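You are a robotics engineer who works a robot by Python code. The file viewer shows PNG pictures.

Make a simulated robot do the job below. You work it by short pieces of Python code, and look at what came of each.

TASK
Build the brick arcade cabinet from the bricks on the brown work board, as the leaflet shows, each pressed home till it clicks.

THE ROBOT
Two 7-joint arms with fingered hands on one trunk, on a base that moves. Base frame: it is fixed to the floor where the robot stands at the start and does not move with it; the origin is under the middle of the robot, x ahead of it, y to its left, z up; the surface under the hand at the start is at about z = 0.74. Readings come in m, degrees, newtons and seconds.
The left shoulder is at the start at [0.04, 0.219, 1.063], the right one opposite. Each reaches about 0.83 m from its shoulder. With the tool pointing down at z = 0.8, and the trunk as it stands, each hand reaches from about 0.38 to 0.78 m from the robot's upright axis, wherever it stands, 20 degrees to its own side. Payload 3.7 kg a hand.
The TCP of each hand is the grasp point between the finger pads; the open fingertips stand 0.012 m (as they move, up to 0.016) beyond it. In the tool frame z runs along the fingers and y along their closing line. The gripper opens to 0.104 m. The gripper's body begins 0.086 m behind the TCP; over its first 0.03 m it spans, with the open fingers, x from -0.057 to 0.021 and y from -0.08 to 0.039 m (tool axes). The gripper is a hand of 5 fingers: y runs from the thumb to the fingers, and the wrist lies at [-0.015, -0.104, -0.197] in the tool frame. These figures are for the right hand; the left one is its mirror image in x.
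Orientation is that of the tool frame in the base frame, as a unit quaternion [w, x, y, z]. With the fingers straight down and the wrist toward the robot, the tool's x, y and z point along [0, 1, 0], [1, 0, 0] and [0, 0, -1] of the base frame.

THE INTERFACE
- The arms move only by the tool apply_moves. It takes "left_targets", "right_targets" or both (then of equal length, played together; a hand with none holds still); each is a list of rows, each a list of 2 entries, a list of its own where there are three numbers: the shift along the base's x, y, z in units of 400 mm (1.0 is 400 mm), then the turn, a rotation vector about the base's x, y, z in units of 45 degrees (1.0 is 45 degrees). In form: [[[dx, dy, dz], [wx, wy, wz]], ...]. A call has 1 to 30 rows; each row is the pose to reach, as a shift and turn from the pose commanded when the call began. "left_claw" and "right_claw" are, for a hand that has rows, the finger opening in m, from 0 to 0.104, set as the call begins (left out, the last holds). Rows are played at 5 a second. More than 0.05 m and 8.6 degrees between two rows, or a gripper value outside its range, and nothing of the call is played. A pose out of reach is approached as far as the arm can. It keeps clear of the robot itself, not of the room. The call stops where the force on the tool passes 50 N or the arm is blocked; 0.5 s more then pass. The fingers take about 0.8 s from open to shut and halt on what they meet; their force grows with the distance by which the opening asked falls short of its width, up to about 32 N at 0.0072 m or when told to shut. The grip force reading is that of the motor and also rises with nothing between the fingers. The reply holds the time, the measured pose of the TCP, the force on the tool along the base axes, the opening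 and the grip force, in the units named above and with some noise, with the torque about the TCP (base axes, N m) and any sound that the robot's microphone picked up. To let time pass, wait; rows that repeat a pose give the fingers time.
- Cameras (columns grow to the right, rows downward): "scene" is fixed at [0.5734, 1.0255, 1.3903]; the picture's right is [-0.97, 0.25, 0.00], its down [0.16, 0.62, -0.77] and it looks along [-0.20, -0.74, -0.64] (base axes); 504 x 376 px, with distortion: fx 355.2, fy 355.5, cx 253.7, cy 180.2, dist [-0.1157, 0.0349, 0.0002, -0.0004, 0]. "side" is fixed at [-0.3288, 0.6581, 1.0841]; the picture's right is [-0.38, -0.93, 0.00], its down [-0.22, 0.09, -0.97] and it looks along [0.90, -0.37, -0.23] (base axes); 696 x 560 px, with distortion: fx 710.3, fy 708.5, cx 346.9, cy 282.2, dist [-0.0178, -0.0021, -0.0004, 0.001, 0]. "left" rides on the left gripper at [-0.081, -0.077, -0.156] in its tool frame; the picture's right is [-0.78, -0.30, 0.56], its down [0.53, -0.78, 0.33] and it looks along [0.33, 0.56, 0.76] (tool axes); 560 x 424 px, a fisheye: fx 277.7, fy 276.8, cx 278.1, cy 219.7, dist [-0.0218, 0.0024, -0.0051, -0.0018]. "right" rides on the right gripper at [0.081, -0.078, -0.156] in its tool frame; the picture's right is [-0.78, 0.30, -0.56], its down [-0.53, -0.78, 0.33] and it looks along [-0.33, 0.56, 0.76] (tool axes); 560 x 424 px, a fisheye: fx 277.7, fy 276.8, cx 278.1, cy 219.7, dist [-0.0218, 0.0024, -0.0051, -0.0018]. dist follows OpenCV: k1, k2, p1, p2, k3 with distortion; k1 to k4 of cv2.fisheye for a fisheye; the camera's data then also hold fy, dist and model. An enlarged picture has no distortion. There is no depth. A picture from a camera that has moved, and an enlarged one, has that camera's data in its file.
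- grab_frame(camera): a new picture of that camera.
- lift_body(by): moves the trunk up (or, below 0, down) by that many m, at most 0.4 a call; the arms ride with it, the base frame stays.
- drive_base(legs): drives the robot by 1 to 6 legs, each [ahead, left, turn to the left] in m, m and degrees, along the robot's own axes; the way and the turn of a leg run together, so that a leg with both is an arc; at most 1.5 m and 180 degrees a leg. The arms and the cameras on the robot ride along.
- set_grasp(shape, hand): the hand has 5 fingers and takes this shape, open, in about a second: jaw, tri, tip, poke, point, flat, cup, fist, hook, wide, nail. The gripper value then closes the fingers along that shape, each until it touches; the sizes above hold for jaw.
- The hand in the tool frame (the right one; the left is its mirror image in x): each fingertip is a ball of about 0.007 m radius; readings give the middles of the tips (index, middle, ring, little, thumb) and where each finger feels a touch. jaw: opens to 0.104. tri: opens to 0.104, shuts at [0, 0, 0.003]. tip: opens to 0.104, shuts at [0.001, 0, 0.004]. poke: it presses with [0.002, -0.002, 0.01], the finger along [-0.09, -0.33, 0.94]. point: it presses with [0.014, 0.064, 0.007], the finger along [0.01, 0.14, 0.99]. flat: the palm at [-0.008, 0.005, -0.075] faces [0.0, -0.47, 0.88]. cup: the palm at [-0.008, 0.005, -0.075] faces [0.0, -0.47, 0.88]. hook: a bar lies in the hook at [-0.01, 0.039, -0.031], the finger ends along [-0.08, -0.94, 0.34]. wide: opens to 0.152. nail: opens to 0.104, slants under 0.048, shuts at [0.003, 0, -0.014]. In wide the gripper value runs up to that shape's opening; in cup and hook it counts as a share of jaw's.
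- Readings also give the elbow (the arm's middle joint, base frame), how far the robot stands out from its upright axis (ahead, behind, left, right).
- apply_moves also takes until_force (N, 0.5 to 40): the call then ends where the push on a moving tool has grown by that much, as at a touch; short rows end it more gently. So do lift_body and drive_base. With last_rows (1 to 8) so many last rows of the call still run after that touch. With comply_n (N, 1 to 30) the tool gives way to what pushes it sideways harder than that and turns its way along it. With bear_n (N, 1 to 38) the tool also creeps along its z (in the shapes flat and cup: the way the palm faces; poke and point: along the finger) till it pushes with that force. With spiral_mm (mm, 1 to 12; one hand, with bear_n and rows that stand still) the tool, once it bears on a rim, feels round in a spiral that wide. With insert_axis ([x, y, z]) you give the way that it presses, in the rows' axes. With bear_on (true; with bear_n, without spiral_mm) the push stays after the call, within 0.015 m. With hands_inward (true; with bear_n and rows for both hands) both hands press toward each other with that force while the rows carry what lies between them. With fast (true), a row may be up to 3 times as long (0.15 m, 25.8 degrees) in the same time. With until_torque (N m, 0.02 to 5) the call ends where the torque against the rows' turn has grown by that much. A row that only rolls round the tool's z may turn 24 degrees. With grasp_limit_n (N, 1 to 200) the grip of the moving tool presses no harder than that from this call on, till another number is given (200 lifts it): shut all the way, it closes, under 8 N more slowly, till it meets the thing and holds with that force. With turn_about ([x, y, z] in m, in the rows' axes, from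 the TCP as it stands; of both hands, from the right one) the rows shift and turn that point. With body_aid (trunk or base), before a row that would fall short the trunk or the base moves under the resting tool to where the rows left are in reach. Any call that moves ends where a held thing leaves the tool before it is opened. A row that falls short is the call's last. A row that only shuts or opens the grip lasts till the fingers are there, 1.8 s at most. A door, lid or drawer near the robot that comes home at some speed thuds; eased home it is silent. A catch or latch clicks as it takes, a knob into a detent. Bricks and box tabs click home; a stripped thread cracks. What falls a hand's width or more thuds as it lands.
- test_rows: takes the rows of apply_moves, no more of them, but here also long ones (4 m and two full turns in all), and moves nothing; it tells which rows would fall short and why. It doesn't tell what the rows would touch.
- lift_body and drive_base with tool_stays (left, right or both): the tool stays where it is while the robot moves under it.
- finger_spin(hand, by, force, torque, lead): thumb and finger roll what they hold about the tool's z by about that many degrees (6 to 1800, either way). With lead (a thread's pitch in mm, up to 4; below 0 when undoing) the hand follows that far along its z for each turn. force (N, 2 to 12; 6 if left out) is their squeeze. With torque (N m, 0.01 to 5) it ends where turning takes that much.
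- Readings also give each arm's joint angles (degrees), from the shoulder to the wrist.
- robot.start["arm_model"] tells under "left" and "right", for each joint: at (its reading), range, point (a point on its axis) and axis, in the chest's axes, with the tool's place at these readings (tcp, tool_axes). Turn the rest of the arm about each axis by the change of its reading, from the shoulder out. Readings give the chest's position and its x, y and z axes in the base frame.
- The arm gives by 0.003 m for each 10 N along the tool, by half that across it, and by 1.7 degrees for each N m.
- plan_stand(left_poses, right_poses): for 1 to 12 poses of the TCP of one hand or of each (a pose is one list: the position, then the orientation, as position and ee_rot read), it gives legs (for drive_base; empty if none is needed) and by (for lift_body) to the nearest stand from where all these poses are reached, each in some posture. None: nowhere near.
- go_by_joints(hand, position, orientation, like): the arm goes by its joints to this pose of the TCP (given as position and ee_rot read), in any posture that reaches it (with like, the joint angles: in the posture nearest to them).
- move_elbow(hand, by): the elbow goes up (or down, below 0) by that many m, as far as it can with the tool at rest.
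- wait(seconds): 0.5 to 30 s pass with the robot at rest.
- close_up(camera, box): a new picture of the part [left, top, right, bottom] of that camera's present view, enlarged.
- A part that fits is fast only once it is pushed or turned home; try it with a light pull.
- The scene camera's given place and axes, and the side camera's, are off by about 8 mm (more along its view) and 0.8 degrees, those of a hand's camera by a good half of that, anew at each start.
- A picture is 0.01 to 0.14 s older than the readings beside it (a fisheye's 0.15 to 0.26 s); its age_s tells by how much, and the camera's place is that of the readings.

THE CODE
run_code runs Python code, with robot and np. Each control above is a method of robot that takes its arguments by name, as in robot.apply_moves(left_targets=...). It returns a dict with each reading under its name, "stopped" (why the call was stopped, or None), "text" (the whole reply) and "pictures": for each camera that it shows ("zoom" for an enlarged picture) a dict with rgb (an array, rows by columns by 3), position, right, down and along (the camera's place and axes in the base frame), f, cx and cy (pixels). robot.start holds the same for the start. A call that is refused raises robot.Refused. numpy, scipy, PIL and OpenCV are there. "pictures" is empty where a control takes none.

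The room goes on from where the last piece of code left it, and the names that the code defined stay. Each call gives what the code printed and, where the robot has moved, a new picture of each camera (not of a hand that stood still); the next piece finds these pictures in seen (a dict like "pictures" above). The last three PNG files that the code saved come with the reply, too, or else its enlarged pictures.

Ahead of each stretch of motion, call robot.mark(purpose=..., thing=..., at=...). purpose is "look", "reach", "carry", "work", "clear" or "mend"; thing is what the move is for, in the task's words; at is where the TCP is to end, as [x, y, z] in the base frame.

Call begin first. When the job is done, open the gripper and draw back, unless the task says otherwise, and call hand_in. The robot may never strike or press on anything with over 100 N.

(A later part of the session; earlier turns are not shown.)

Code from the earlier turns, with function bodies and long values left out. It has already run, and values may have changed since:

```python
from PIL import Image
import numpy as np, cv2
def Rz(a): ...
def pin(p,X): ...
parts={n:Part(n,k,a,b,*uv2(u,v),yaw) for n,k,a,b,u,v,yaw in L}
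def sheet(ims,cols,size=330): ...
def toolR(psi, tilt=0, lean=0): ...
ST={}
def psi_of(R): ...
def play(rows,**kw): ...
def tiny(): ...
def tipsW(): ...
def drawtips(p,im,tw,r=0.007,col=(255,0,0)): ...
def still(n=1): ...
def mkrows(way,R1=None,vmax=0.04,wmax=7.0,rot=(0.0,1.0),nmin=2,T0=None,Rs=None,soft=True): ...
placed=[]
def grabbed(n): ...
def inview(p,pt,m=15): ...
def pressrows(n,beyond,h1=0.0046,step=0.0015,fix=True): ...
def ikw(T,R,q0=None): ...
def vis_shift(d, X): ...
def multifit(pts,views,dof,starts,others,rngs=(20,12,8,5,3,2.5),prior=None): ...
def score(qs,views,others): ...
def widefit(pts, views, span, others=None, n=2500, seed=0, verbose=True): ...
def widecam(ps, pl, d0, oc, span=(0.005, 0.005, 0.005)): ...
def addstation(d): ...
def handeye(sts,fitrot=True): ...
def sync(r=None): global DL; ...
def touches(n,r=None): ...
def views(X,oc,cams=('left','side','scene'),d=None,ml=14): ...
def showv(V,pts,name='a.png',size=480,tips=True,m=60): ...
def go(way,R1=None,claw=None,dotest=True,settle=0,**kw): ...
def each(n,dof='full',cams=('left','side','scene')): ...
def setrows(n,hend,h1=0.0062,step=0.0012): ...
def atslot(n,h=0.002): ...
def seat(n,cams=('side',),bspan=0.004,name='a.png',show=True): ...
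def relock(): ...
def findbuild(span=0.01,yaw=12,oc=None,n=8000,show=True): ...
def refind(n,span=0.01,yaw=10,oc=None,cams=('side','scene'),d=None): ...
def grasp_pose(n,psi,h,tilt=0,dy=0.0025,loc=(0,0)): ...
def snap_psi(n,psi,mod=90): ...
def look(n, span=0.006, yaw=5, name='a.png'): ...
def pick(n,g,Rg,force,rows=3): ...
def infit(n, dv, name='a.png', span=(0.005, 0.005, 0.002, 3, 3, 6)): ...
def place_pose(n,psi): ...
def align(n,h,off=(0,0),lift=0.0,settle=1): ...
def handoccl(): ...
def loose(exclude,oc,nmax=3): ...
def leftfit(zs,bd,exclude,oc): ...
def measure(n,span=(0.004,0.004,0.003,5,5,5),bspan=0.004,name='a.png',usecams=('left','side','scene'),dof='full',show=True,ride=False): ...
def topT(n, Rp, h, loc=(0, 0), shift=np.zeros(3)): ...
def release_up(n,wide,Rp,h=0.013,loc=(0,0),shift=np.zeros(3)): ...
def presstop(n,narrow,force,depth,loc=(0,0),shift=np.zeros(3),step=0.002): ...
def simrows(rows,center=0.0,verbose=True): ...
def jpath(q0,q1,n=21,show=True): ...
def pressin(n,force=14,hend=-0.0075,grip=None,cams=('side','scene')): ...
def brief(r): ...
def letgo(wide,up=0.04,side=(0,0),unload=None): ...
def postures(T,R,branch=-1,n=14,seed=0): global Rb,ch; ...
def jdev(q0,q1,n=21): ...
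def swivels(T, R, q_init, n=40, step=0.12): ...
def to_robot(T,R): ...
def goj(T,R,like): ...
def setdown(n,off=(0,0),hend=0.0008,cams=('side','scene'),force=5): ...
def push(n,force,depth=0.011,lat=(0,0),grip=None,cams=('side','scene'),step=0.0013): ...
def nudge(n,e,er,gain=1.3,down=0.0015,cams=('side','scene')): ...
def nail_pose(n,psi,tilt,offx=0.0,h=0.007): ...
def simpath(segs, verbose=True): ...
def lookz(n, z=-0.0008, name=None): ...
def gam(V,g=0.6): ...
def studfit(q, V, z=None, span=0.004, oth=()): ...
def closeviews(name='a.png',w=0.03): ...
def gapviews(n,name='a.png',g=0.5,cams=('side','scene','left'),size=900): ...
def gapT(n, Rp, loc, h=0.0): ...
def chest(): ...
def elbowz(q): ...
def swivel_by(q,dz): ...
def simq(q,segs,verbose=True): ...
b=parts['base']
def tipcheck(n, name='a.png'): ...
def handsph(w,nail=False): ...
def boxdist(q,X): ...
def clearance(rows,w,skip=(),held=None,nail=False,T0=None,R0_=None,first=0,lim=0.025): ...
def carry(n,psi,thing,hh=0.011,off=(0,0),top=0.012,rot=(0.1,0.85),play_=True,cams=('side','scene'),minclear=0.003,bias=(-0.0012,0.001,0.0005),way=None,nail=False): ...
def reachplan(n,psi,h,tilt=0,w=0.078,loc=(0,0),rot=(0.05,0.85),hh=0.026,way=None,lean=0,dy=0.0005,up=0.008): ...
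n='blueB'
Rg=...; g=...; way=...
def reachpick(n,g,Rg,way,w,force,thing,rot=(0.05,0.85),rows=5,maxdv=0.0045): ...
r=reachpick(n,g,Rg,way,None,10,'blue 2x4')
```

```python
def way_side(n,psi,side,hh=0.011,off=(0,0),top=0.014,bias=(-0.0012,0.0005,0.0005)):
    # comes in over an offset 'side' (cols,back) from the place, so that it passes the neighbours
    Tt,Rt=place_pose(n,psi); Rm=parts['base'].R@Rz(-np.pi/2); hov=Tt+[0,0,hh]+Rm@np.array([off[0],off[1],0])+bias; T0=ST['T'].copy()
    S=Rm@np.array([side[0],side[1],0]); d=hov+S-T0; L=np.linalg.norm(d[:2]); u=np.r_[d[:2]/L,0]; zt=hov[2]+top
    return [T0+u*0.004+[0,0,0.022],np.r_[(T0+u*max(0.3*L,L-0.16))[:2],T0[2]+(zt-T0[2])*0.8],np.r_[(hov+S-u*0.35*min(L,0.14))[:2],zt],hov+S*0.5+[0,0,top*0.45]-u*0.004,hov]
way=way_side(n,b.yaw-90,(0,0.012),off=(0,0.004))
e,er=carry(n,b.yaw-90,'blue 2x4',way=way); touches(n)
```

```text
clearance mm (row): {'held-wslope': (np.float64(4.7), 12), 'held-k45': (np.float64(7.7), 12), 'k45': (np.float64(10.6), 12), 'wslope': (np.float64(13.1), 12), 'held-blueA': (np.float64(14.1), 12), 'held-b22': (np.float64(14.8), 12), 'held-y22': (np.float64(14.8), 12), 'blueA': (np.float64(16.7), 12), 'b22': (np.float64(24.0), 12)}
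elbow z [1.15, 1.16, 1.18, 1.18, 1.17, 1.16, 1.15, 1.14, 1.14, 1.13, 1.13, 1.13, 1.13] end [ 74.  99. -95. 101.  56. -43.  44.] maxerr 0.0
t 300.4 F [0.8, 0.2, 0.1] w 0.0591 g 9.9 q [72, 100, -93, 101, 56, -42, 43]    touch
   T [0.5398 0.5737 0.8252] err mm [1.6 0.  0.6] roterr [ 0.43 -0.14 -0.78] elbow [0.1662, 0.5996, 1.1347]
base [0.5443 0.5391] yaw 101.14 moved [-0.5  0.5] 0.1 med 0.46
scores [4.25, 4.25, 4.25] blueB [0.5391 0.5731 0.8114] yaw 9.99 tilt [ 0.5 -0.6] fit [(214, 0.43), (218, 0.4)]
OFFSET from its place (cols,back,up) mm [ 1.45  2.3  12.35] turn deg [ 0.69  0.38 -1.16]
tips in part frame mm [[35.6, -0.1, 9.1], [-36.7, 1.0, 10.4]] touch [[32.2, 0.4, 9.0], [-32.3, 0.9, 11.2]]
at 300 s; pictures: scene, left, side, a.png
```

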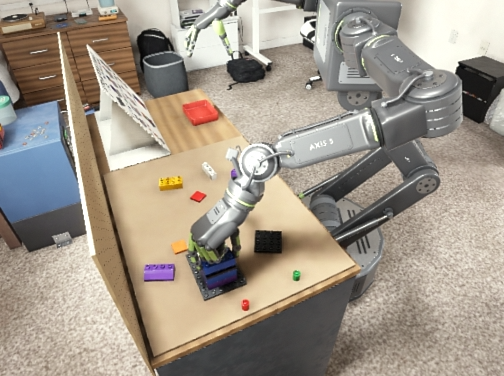

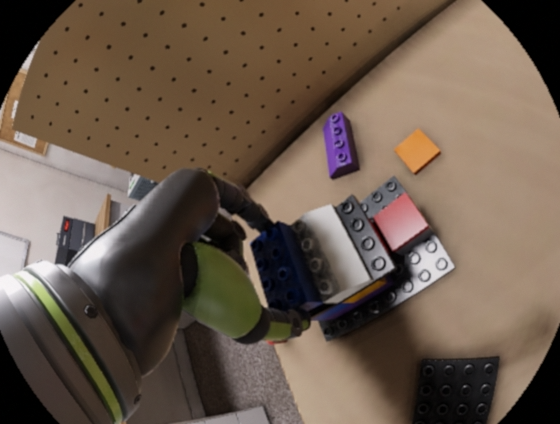

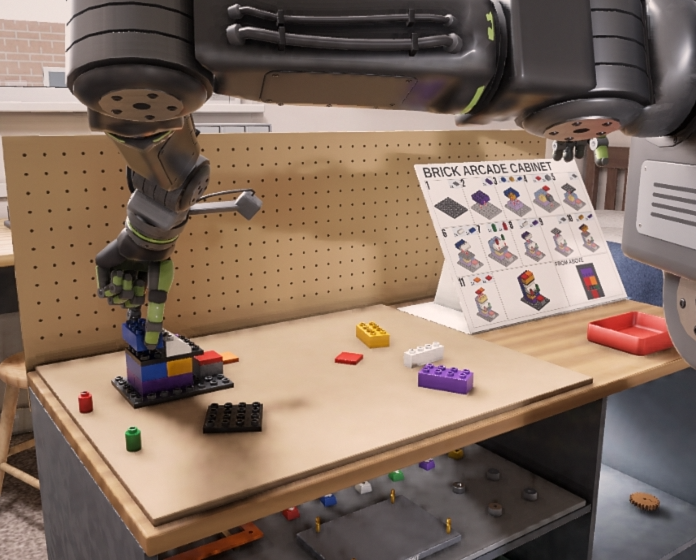

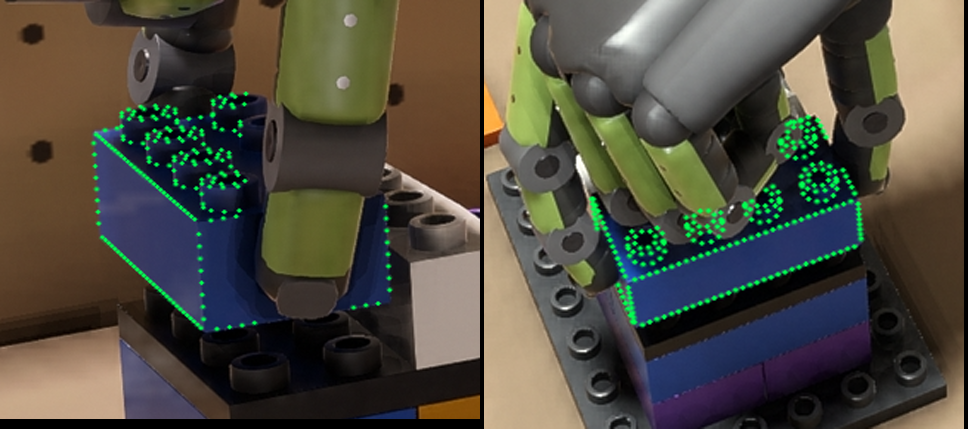

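```python
robot.mark(purpose='work',thing='blue 2x4 onto the black plate',at=(ST['T']-[0,0,0.012]).tolist())
e,er=setdown(n)
```

```text
t 302.8 F [0.4, -0.5, 2.0] w 0.0591 g 10.0 q [71, 99, -94, 101, 53, -41, 48] stopped in row 8 (left hand): the force on the tool changed by as much as was asked; the c   touch
TCP from seated pose [-1.1  0.   2.9]
base [0.5442 0.539 ] yaw 101.36 moved [-0.2 -0.1] 0.2 med 0.46
scores [4.48, 4.48, 4.48] blueB [0.5378 0.5706 0.8025] yaw 11.29 tilt [-0.2  0. ] fit [(221, 0.37), (204, 0.39)]
OFFSET from its place (cols,back,up) mm [-0.05  0.23  3.46] turn deg [-0.05 -0.15 -0.07]
tips in part frame mm [[34.9, -0.0, 8.6], [-37.5, 1.0, 9.9]] touch [[31.3, -0.6, 8.9], [-33.3, 1.0, 10.6]]
at 303 s; pictures: scene, left, side, a.png
```

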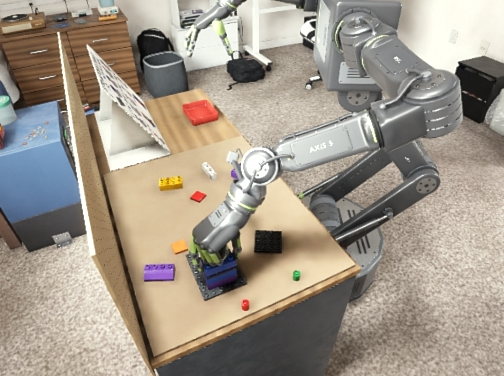

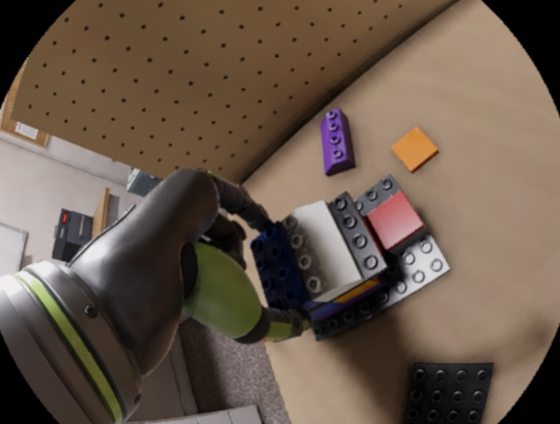

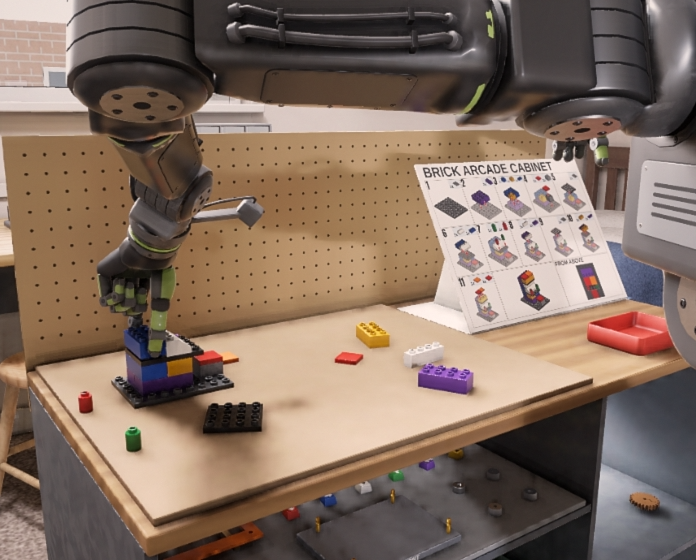

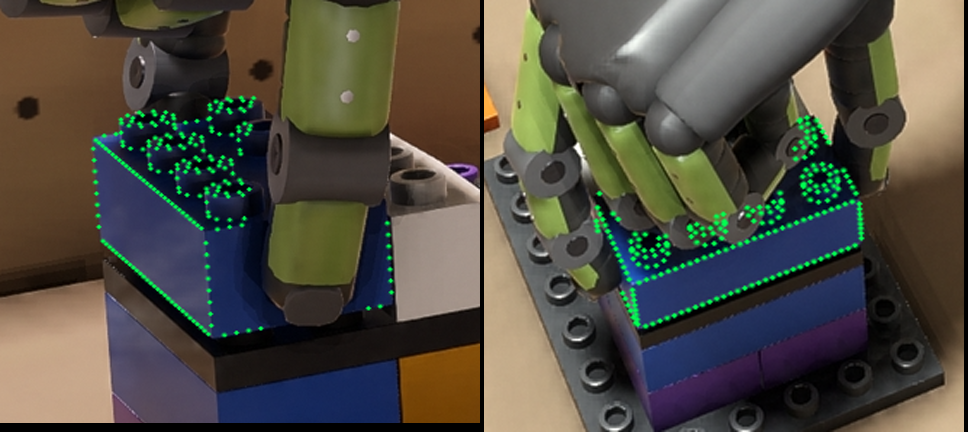

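```python
r=push(n,22,depth=0.020,grip=18,step=0.0017); print(r['left_wrist_torque'])
```

```text
t 305.9 F [-0.6, 0.8, 7.0] w 0.0562 g 18.0 q [70, 99, -95, 101, 51, -39, 50] stopped in row 12 (left hand): the force on the tool changed by as much as was asked; the  ['heard: click']  touch
base [0.5462 0.5401] yaw 102.00 moved [2.  1.1] 0.6 med 0.44
scores [4.02, 4.02, 4.02] blueB [0.5395 0.5716 0.7991] yaw 11.89 tilt [ 0. -0.] fit [(223, 0.27), (188, 0.31)]
OFFSET from its place (cols,back,up) mm [-0.01  0.17  0.06] turn deg [ 0.04  0.02 -0.1 ]
tips in part frame mm [[34.9, 2.4, 7.3], [-36.9, 1.1, 7.5]] touch [[30.3, 2.0, 8.6], [-32.3, 0.8, 7.3]]
[-0.01, 0.04, 0.01]
at 306 s; pictures: scene, left, side, a.png
```

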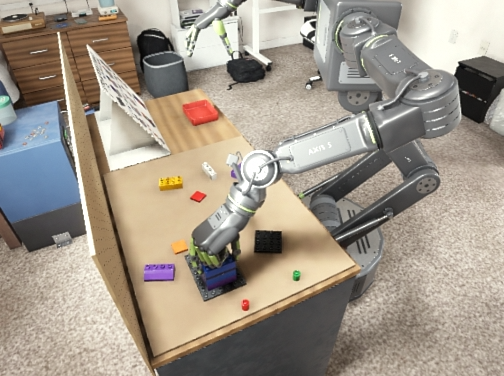

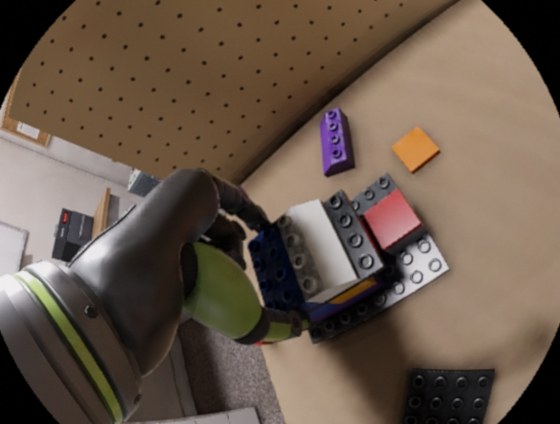

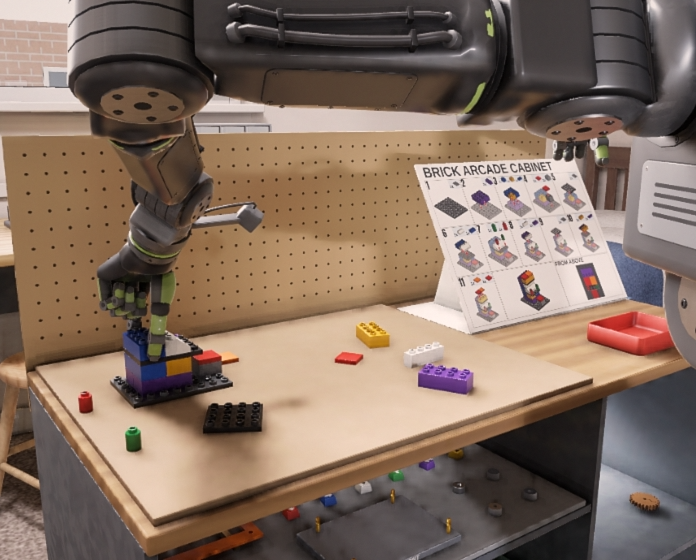

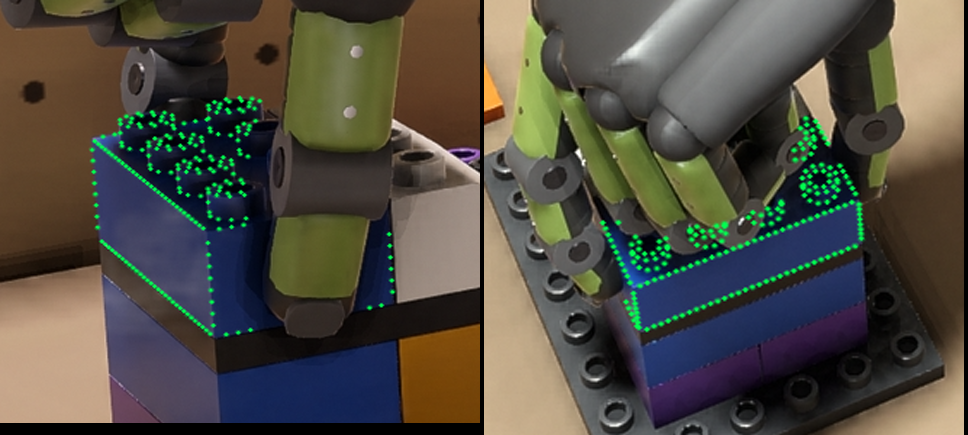

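```python
placed.append(n); relock()
robot.mark(purpose='clear',thing='blue 2x4',at=(ST['T']+[0,0,0.035]).tolist())
r=letgo(0.078,up=0.03); assert r['left_gripper_force']<1 and 'left_touch' not in r
ims=[]
for box in([425,215,510,283],[500,205,585,273],[465,262,550,330],[545,250,630,318]):
    z=robot.close_up(camera='side',box=box)['pictures']['zoom']; ims.append(z['rgb'])
Image.fromarray(sheet(ims,2,800)).save('a.png')
n='rred'; refind(n)
T0=ST['T'].copy(); g,Rg=grasp_pose(n,12,0.0143,0,dy=0.0005); hov=g+[0,0,0.024]
g,Rg,way=reachplan(n,12,0.0143,0,w=0.06,hh=0.024,way=[T0+[-0.012,0.03,0.002],hov+[0.002,-0.004,0.025],hov])
```

```text
t 306.7 F [0.5, 0.9, -0.8] w 0.0562 g 18.0 q [70, 99, -94, 101, 52, -40, 49]    touch
t 308.2 F [-0.6, 0.1, -0.6] w 0.0796 g 0.0 q [71, 101, -90, 103, 56, -44, 44]    
rred [0.5005 0.6452 0.7478] yaw 0.00 tilt [0. 0.] fit [(75, 0.35), (83, 0.34)]
   moved [0.1 0. ] 0.0
clearance mm (row): {'blueB': (np.float64(9.9), 0), 'wslope': (np.float64(20.6), 0), 'rred': (np.float64(24.7), 8)}
   9 rows; end q [  67.  103. -101.   87.   85.  -21.   18.] elbow [0.15 0.6  1.14] err 0.0 j6 max -21 max step 11.0
   6 rows; end q [  66.  101. -104.   85.   85.  -17.   20.] elbow [0.16 0.6  1.14] err 0.0 j6 max -17 max step 2.0
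clearance mm (row): {'rred': (np.float64(9.8), 5)}
at 308 s; pictures: scene, left, side, a.png
```

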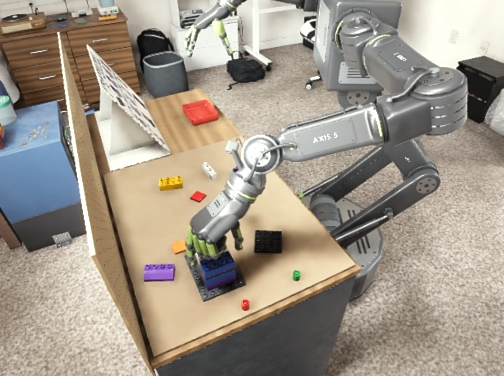

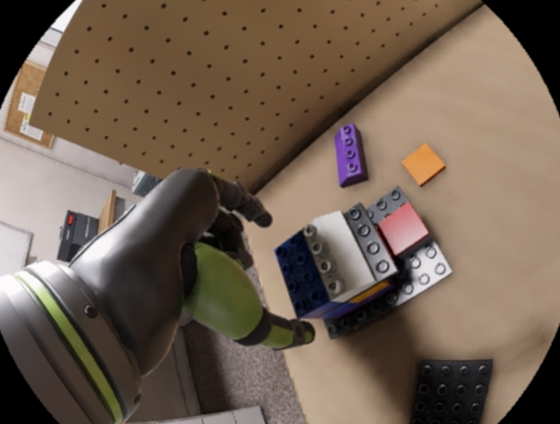

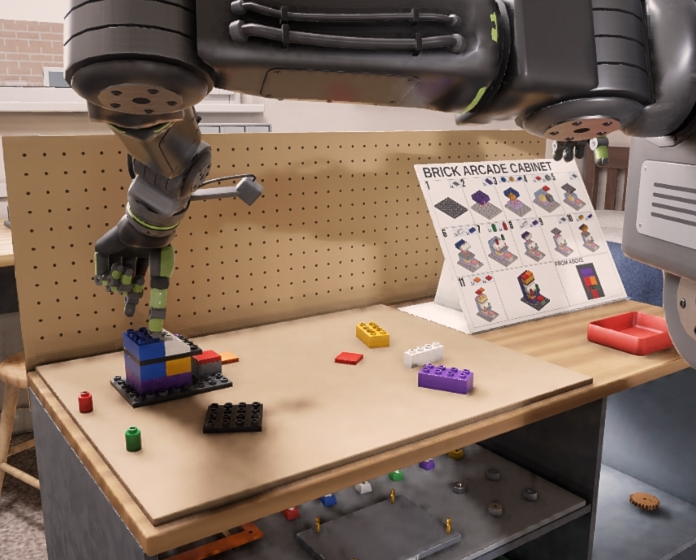

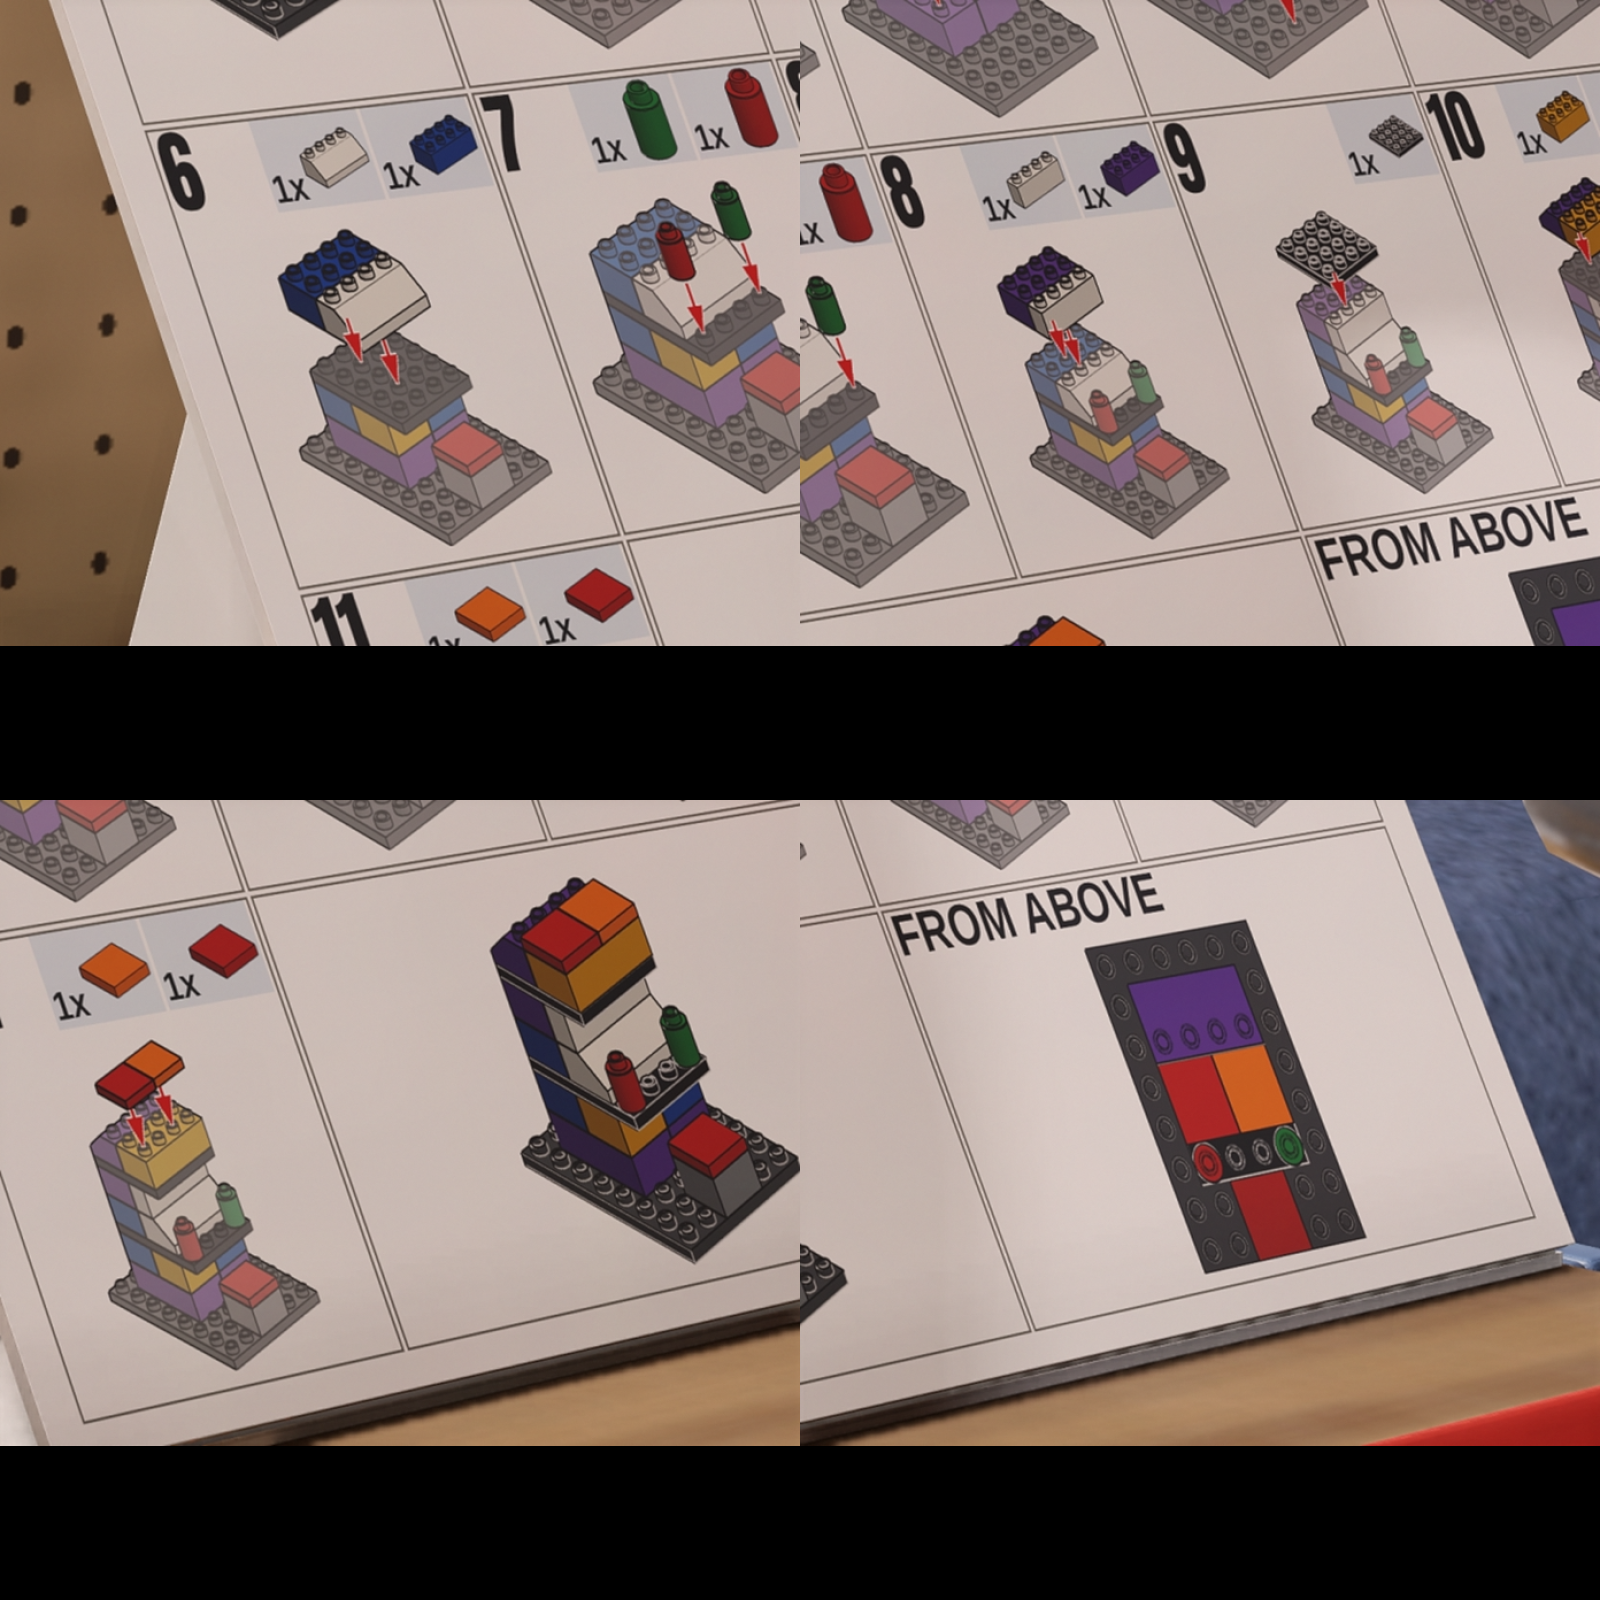

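```python
clearance(mkrows(way,Rg,rot=(0.05,0.85)),0.029)
robot.mark(purpose='reach',thing='red round brick',at=g.tolist())
r=go(way,Rg,claw=0.029,rot=(0.05,0.85),settle=2); print(ST['left_fingertips'])
dv,dyaw=look(n,name='b.png')
def tipfix(name='a.png',extra=()):
    # fixed cameras' view of the two tips, with the circles where the readings put them
    X=np.array([ST['T']+[a,c,d] for a in(-0.025,0.025) for c in(-0.02,0.02) for d in(-0.04,0.012)])
    V=gam(views(X,None,('side','scene','left'),ml=4),0.7); ims=[]
    for z,zz,_ in V:
        im=drawtips(zz,z['rgb'].copy(),tipsW()[[0,4]]-dv); uv=pin(zz,X); lo=np.maximum(uv.min(0)-10,0).astype(int); hi=(uv.max(0)+10).astype(int); im=im[lo[1]:hi[1],lo[0]:hi[0]]
        sc=620/max(im.shape[:2]); ims.append(cv2.resize(im,None,fx=sc,fy=sc,interpolation=cv2.INTER_CUBIC))
    Image.fromarray(sheet(ims,3,620)).save(name)
tipfix()
```

```text
clearance mm (row): {'blueB': (np.float64(9.2), 0), 'rred': (np.float64(12.3), 8), 'wslope': (np.float64(20.2), 0)}
t 310.5 F [0.5, -0.7, 0.8] w 0.0314 g 0.0 q [66, 104, -100, 88, 86, -21, 16]    
   T [0.502  0.6465 0.7894] err mm [ 1.   1.2 -0.2] roterr [-0.03 -0.06 -0.33] elbow [0.1463, 0.5971, 1.1427]
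[[0.0004, 0.0225, 0.0036], [0.0089, -0.0045, -0.0474], [0.0246, -0.0071, -0.0549], [0.0372, -0.0089, -0.0623], [0.0007, -0.0226, 0.0029]]
fixed cams: moved [ 0.4 -0. ] 0.0 med 0.53
hand cam: part seen at [-1.8  2.1 -0.8] 0.0 med 0.64
at 311 s; pictures: scene, left, side, b.png, a.png
```

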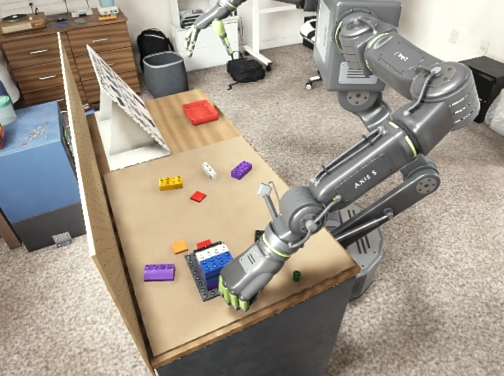

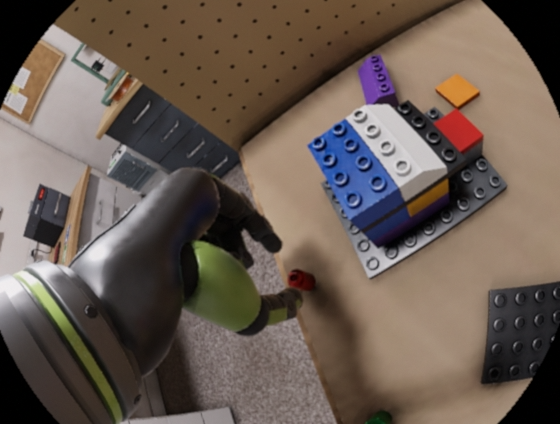

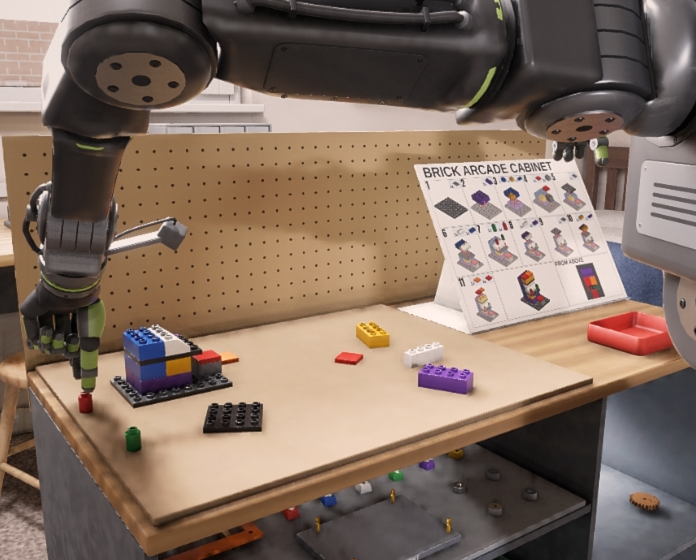

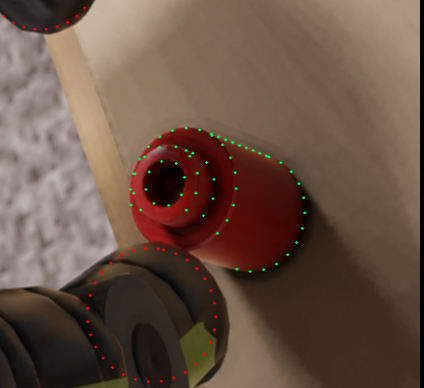

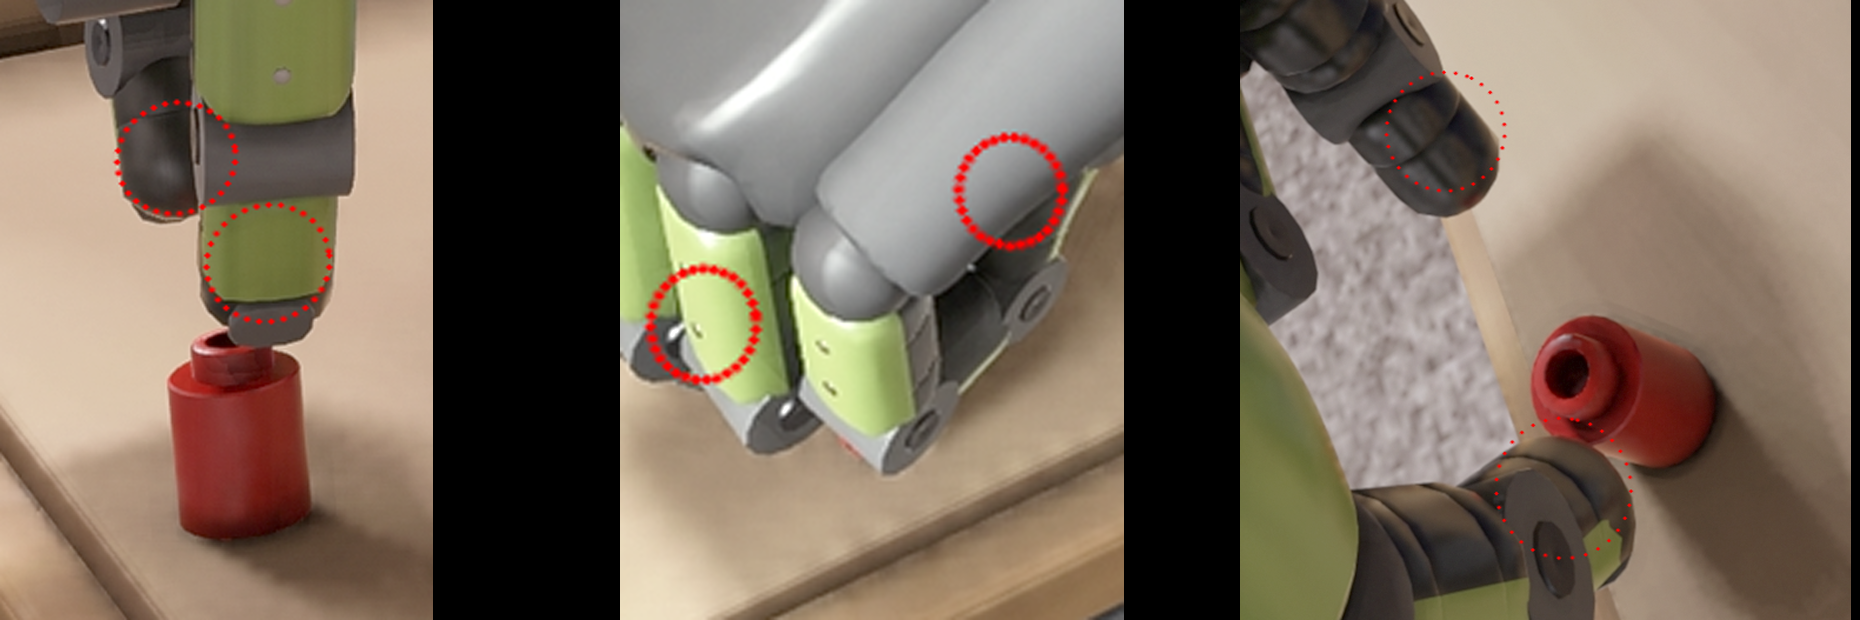

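```python
dv=dv*[1,1,0]; g2=g+dv
r=go([g2+[0,0,0.008],g2],Rg,vmax=0.008)
Rm=toolR(12); print('tips from its axis (along,across,up)',((tipsW()[[0,4]]-dv-parts[n].t)@Rz(np.radians(12))*1000).round(1).tolist())
dv2,_=look(n,name='b.png'); print(((tipsW()[[0,4]]-dv2-parts[n].t)@Rz(np.radians(12))*1000).round(1).tolist()); tipfix()
```

```text
t 312.0 F [0.1, -0.1, 0.7] w 0.0314 g 0.1 q [64, 102, -103, 86, 85, -17, 19]    
   T [0.4993 0.6462 0.7644] err mm [ 0.2 -1.2 -1.2] roterr [-0.03  0.02  0.27] elbow [0.1559, 0.597, 1.1421]
tips from its axis (along,across,up) [[22.9, -0.7, 13.0], [-22.2, -0.6, 13.7]]
fixed cams: moved [ 0.1 -0.1] 0.0 med 0.19
hand cam: part seen at [-0.7  0.9 -2.3] 0.0 med 0.79
[[22.1, 0.7, 15.3], [-23.0, 0.8, 16.0]]
at 312 s; pictures: scene, left, side, b.png, a.png
```

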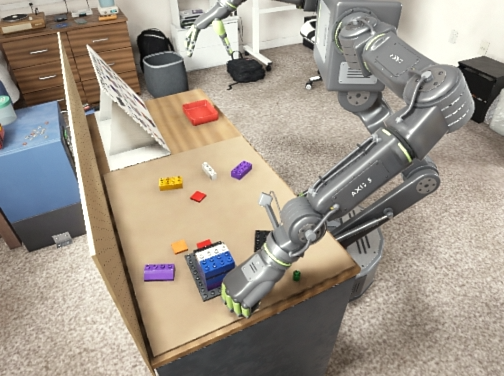

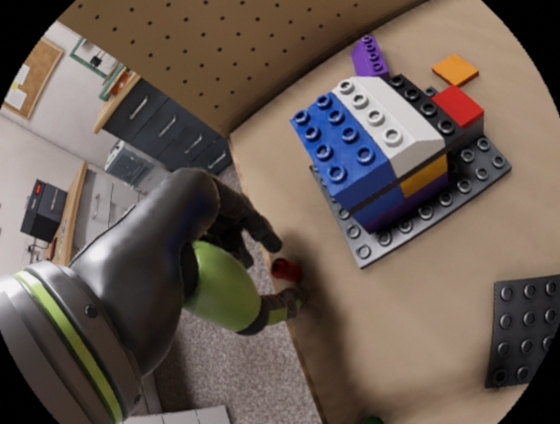

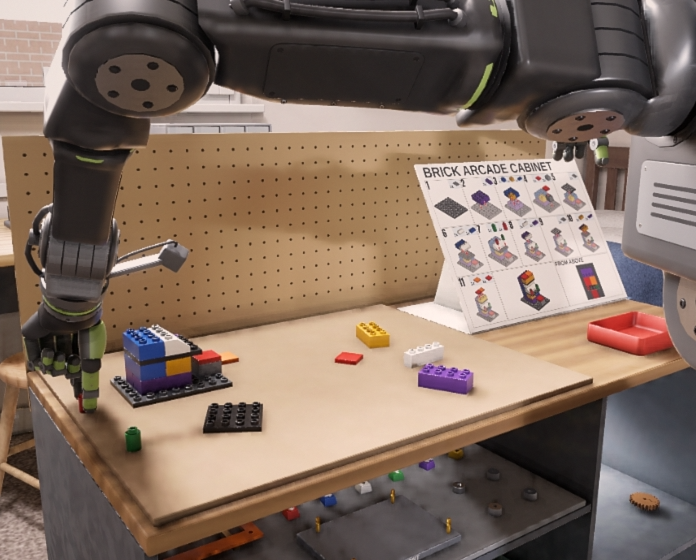

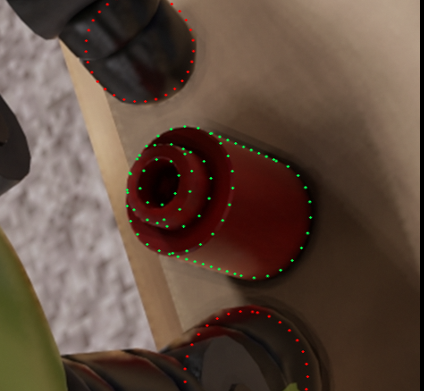

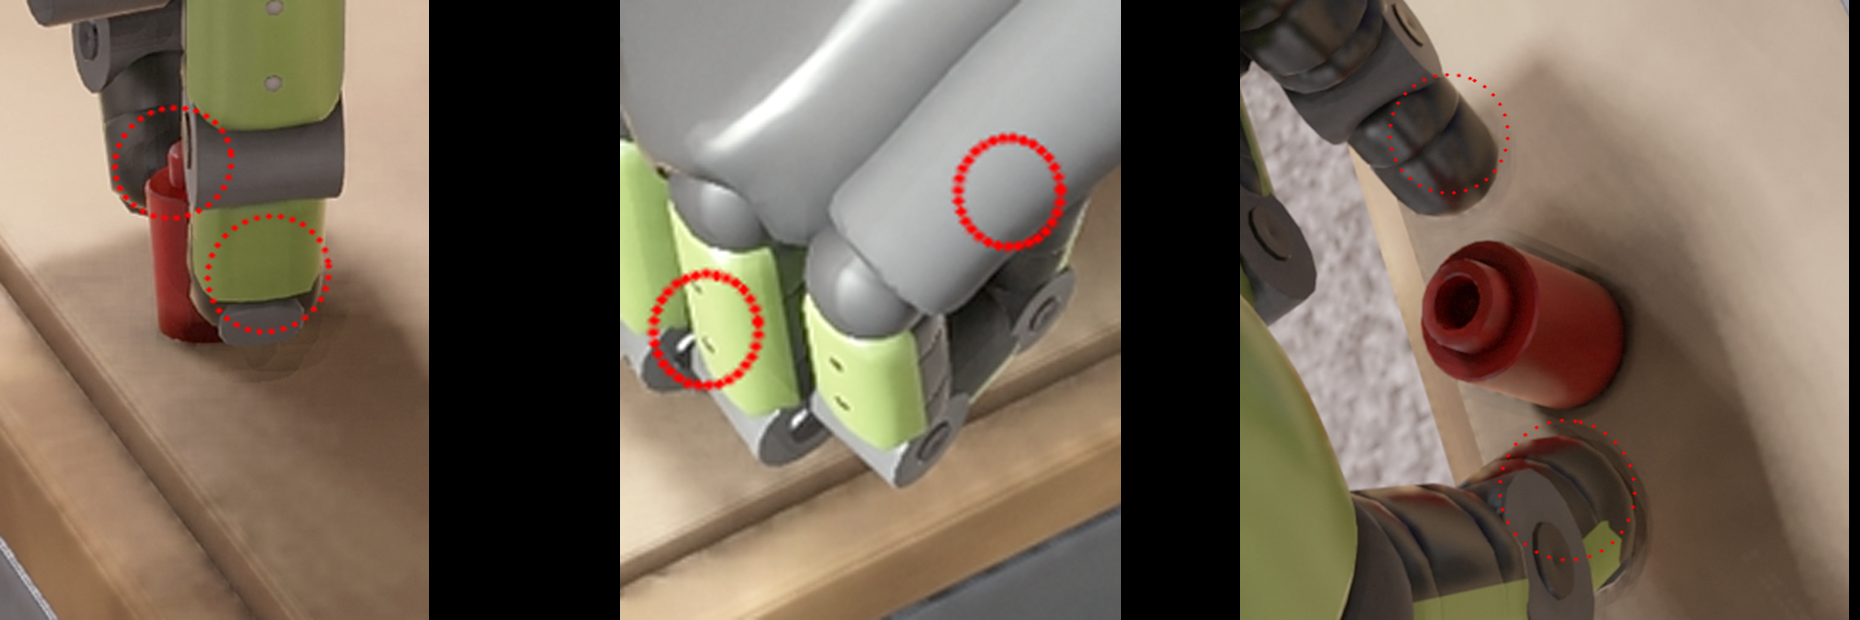

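```python
r=play(still(5),left_claw=0.0,grasp_limit_n=7); sync(r); print(r['left_fingertips'][0],r['left_fingertips'][4],r.get('left_touch'))
infit(n,dv*0.7); dv=dv*0.7; tipfix('b.png')
```

```text
t 314.4 F [1.1, 0.2, -0.2] w 0.011 g 7.1 q [64, 102, -103, 86, 85, -17, 19]    touch
[-0.0006, 0.0106, 0.0044] [-0.0004, -0.0145, 0.0025] [[-0.0001, 0.0069, 0.0037], None, None, None, [-0.0014, -0.0088, 0.0028]]
rred [0.4975 0.6444 0.7476] yaw -0.04 tilt [1.5 2.5] fit [(43, 0.46)]
tips in part frame mm [[12.0, 3.1, 13.1], [-12.6, -2.1, 14.1]] touch [[8.2, 2.8, 13.6], [-6.8, -1.8, 13.9]]
at 314 s; pictures: scene, left, side, a.png, b.png
```

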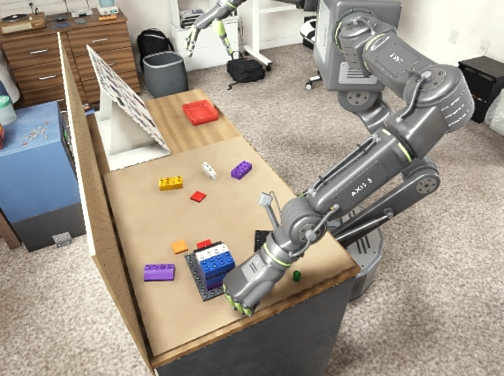

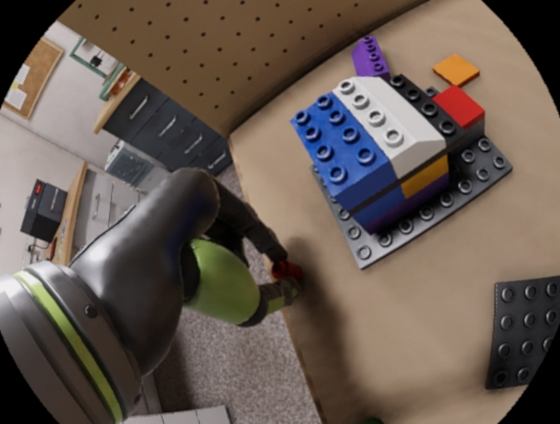

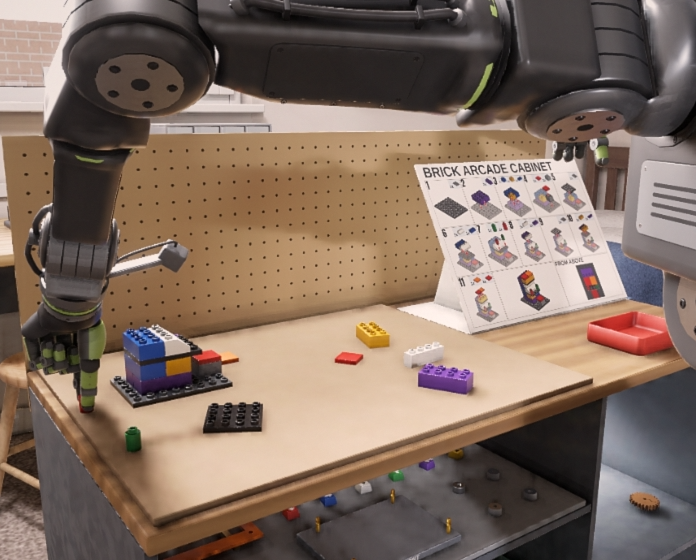

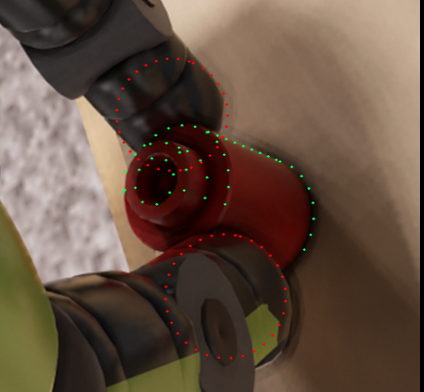

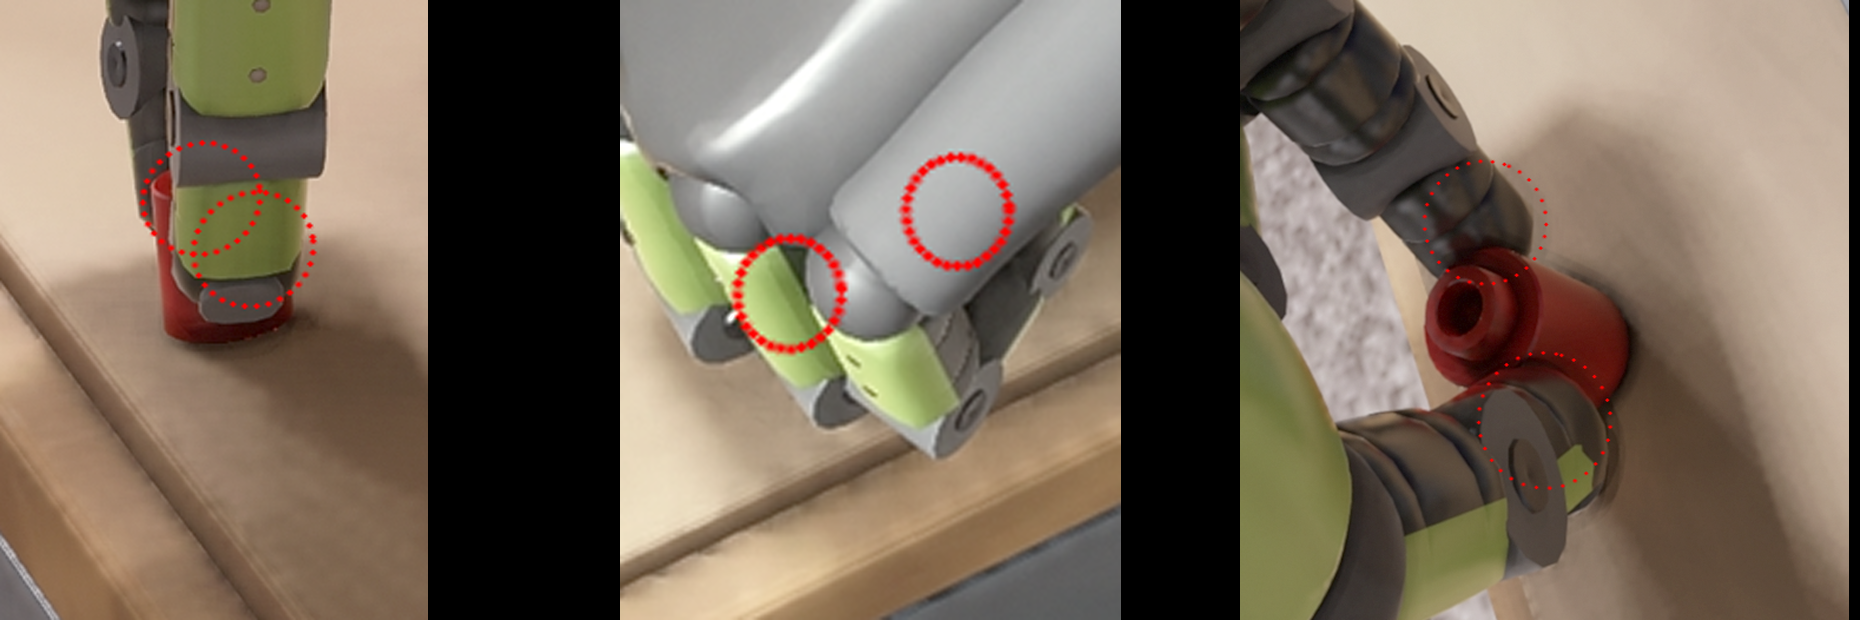

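```python
q=parts[n]; c=q.world(np.array([0,0,0.014])); q.R=np.eye(3); q.t=c-[0,0,0.014]; grabbed(n)
Tt,Rt=place_pose(n,12); hov=Tt+[0,0,0.011]+[-0.001,0.0005,0.0005]; T0=ST['T'].copy(); print(Tt,psi_of(Rt))
way=[T0+[-0.002,-0.006,0.022],np.r_[0.478,0.595,0.822],np.r_[0.488,0.545,hov[2]+0.012],hov+[-0.008,0.001,0.007],hov]
e,er=carry(n,12,'red round brick',way=way,cams=('left','side')); touches(n)
```

```text
[0.52911747 0.51307995 0.81600398] 12.286953907150952
clearance mm (row): {'held-wslope': (np.float64(-3.4), 7), 'wslope': (np.float64(-1.7), 11), 'blueB': (np.float64(4.3), 4), 'held-k45': (np.float64(7.7), 11), 'k45': (np.float64(12.7), 11), 'held-y22': (np.float64(14.1), 11), 'held-blueB': (np.float64(16.1), 6), 'y22': (np.float64(19.7), 11), 'held-b22': (np.float64(20.9), 11), 'b22': (np.float64(21.1), 11), 'blueA': (np.float64(23.0), 4), 'held-blueA': (np.float64(24.7), 4)}
elbow z [1.14, 1.15, 1.15, 1.16, 1.16, 1.16, 1.15, 1.14, 1.14, 1.14, 1.14, 1.14] end [ 70. 101. -92. 110.  54. -42.  55.] maxerr 0.0
Traceback (most recent call last):
  File "code165", line 4, in <module>
    e,er=carry(n,12,'red round brick',way=way,cams=('left','side')); touches(n)
         ~~~~~^^^^^^^^^^^^^^^^^^^^^^^^^^^^^^^^^^^^^^^^^^^^^^^^^^^^^
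  File "code153", line 8, in carry
    if out and min(v[0] for v in out.values())<minclear: raise RuntimeError('too close')
                                                         ^^^^^^^^^^^^^^^^^^^^^^^^^^^^^^^
RuntimeError: too close
at 314 s; pictures: none, as the robot has not moved
```

```python
def boxdist(q,X):
    L=(X-q.t)@q.R
    def bx(c,hf):
        d=np.abs(L-c)-hf; return np.linalg.norm(np.maximum(d,0),axis=1)+np.minimum(d.max(1),0)
    H=q.h()+(0.0042 if q.kind!='tile' else 0)
    if q.kind=='slope':
        body=np.maximum(bx([0,0,q.h()/2],[q.nx*0.008,0.016,q.h()/2]),L[:,1]*0.664+(L[:,2]-q.h())*0.748)
        return np.minimum(body,bx([0,-0.008,H/2],[q.nx*0.008-0.003,0.0048,H/2]))
    if q.kind=='round':
        d=np.stack([np.linalg.norm(L[:,:2],axis=1)-0.0078,np.abs(L[:,2]-H/2)-H/2],1); return np.linalg.norm(np.maximum(d,0),axis=1)+np.minimum(d.max(1),0)
    return np.minimum(bx([0,0,q.h()/2],[q.nx*0.008,q.ny*0.008,q.h()/2]),bx([0,0,H/2],[q.nx*0.008-0.003,q.ny*0.008-0.003,H/2]))
hov=hov+Rz(np.radians(12))@np.array([0,-0.002,0])
way=[T0+[-0.003,-0.006,0.022],np.r_[0.472,0.595,0.824],np.r_[0.484,0.533,hov[2]+0.014],hov+[-0.009,-0.002,0.008],hov]
e,er=carry(n,12,'red round brick',way=way,cams=('left','side')); touches(n)
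```

```text
clearance mm (row): {'held-wslope': (np.float64(5.0), 11), 'held-k45': (np.float64(7.7), 11), 'blueB': (np.float64(11.9), 4), 'wslope': (np.float64(12.3), 11), 'k45': (np.float64(12.7), 11), 'held-y22': (np.float64(14.4), 11), 'y22': (np.float64(21.3), 11), 'b22': (np.float64(23.5), 11), 'held-b22': (np.float64(23.9), 11), 'held-blueB': (np.float64(24.7), 5)}
elbow z [1.14, 1.15, 1.15, 1.16, 1.16, 1.16, 1.15, 1.14, 1.14, 1.14, 1.14, 1.14] end [ 70. 101. -92. 110.  54. -42.  55.] maxerr 0.0
t 317.3 F [-1.2, 0.0, -0.5] w 0.0111 g 6.9 q [72, 101, -94, 110, 53, -42, 56]    touch
   T [0.528  0.5107 0.8287] err mm [-0.5 -0.9  1.2] roterr [-0.06 -0.02  0.  ] elbow [0.1615, 0.5958, 1.1392]
base [0.5468 0.5404] yaw 101.57 moved [0.6 0.3] -0.4 med 0.42
left cam shift [ 1.9 -0.3 -0.5] med 0.48 n 1211
scores [3.31, 4.53, 4.53] rred [0.5288 0.5088 0.8109] yaw -0.01 tilt [1.8 0.7] fit [(51, 0.42), (29, 0.24)]
OFFSET from its place (cols,back,up) mm [ 0.04 -3.38 11.88] turn deg [-0.36  1.92  0.43]
tips in part frame mm [[9.2, 3.5, 13.8], [-14.6, -1.7, 13.8]] touch [[6.0, 1.0, 14.0], [-9.8, -1.9, 15.0]]
at 317 s; pictures: scene, left, side, a.png
```

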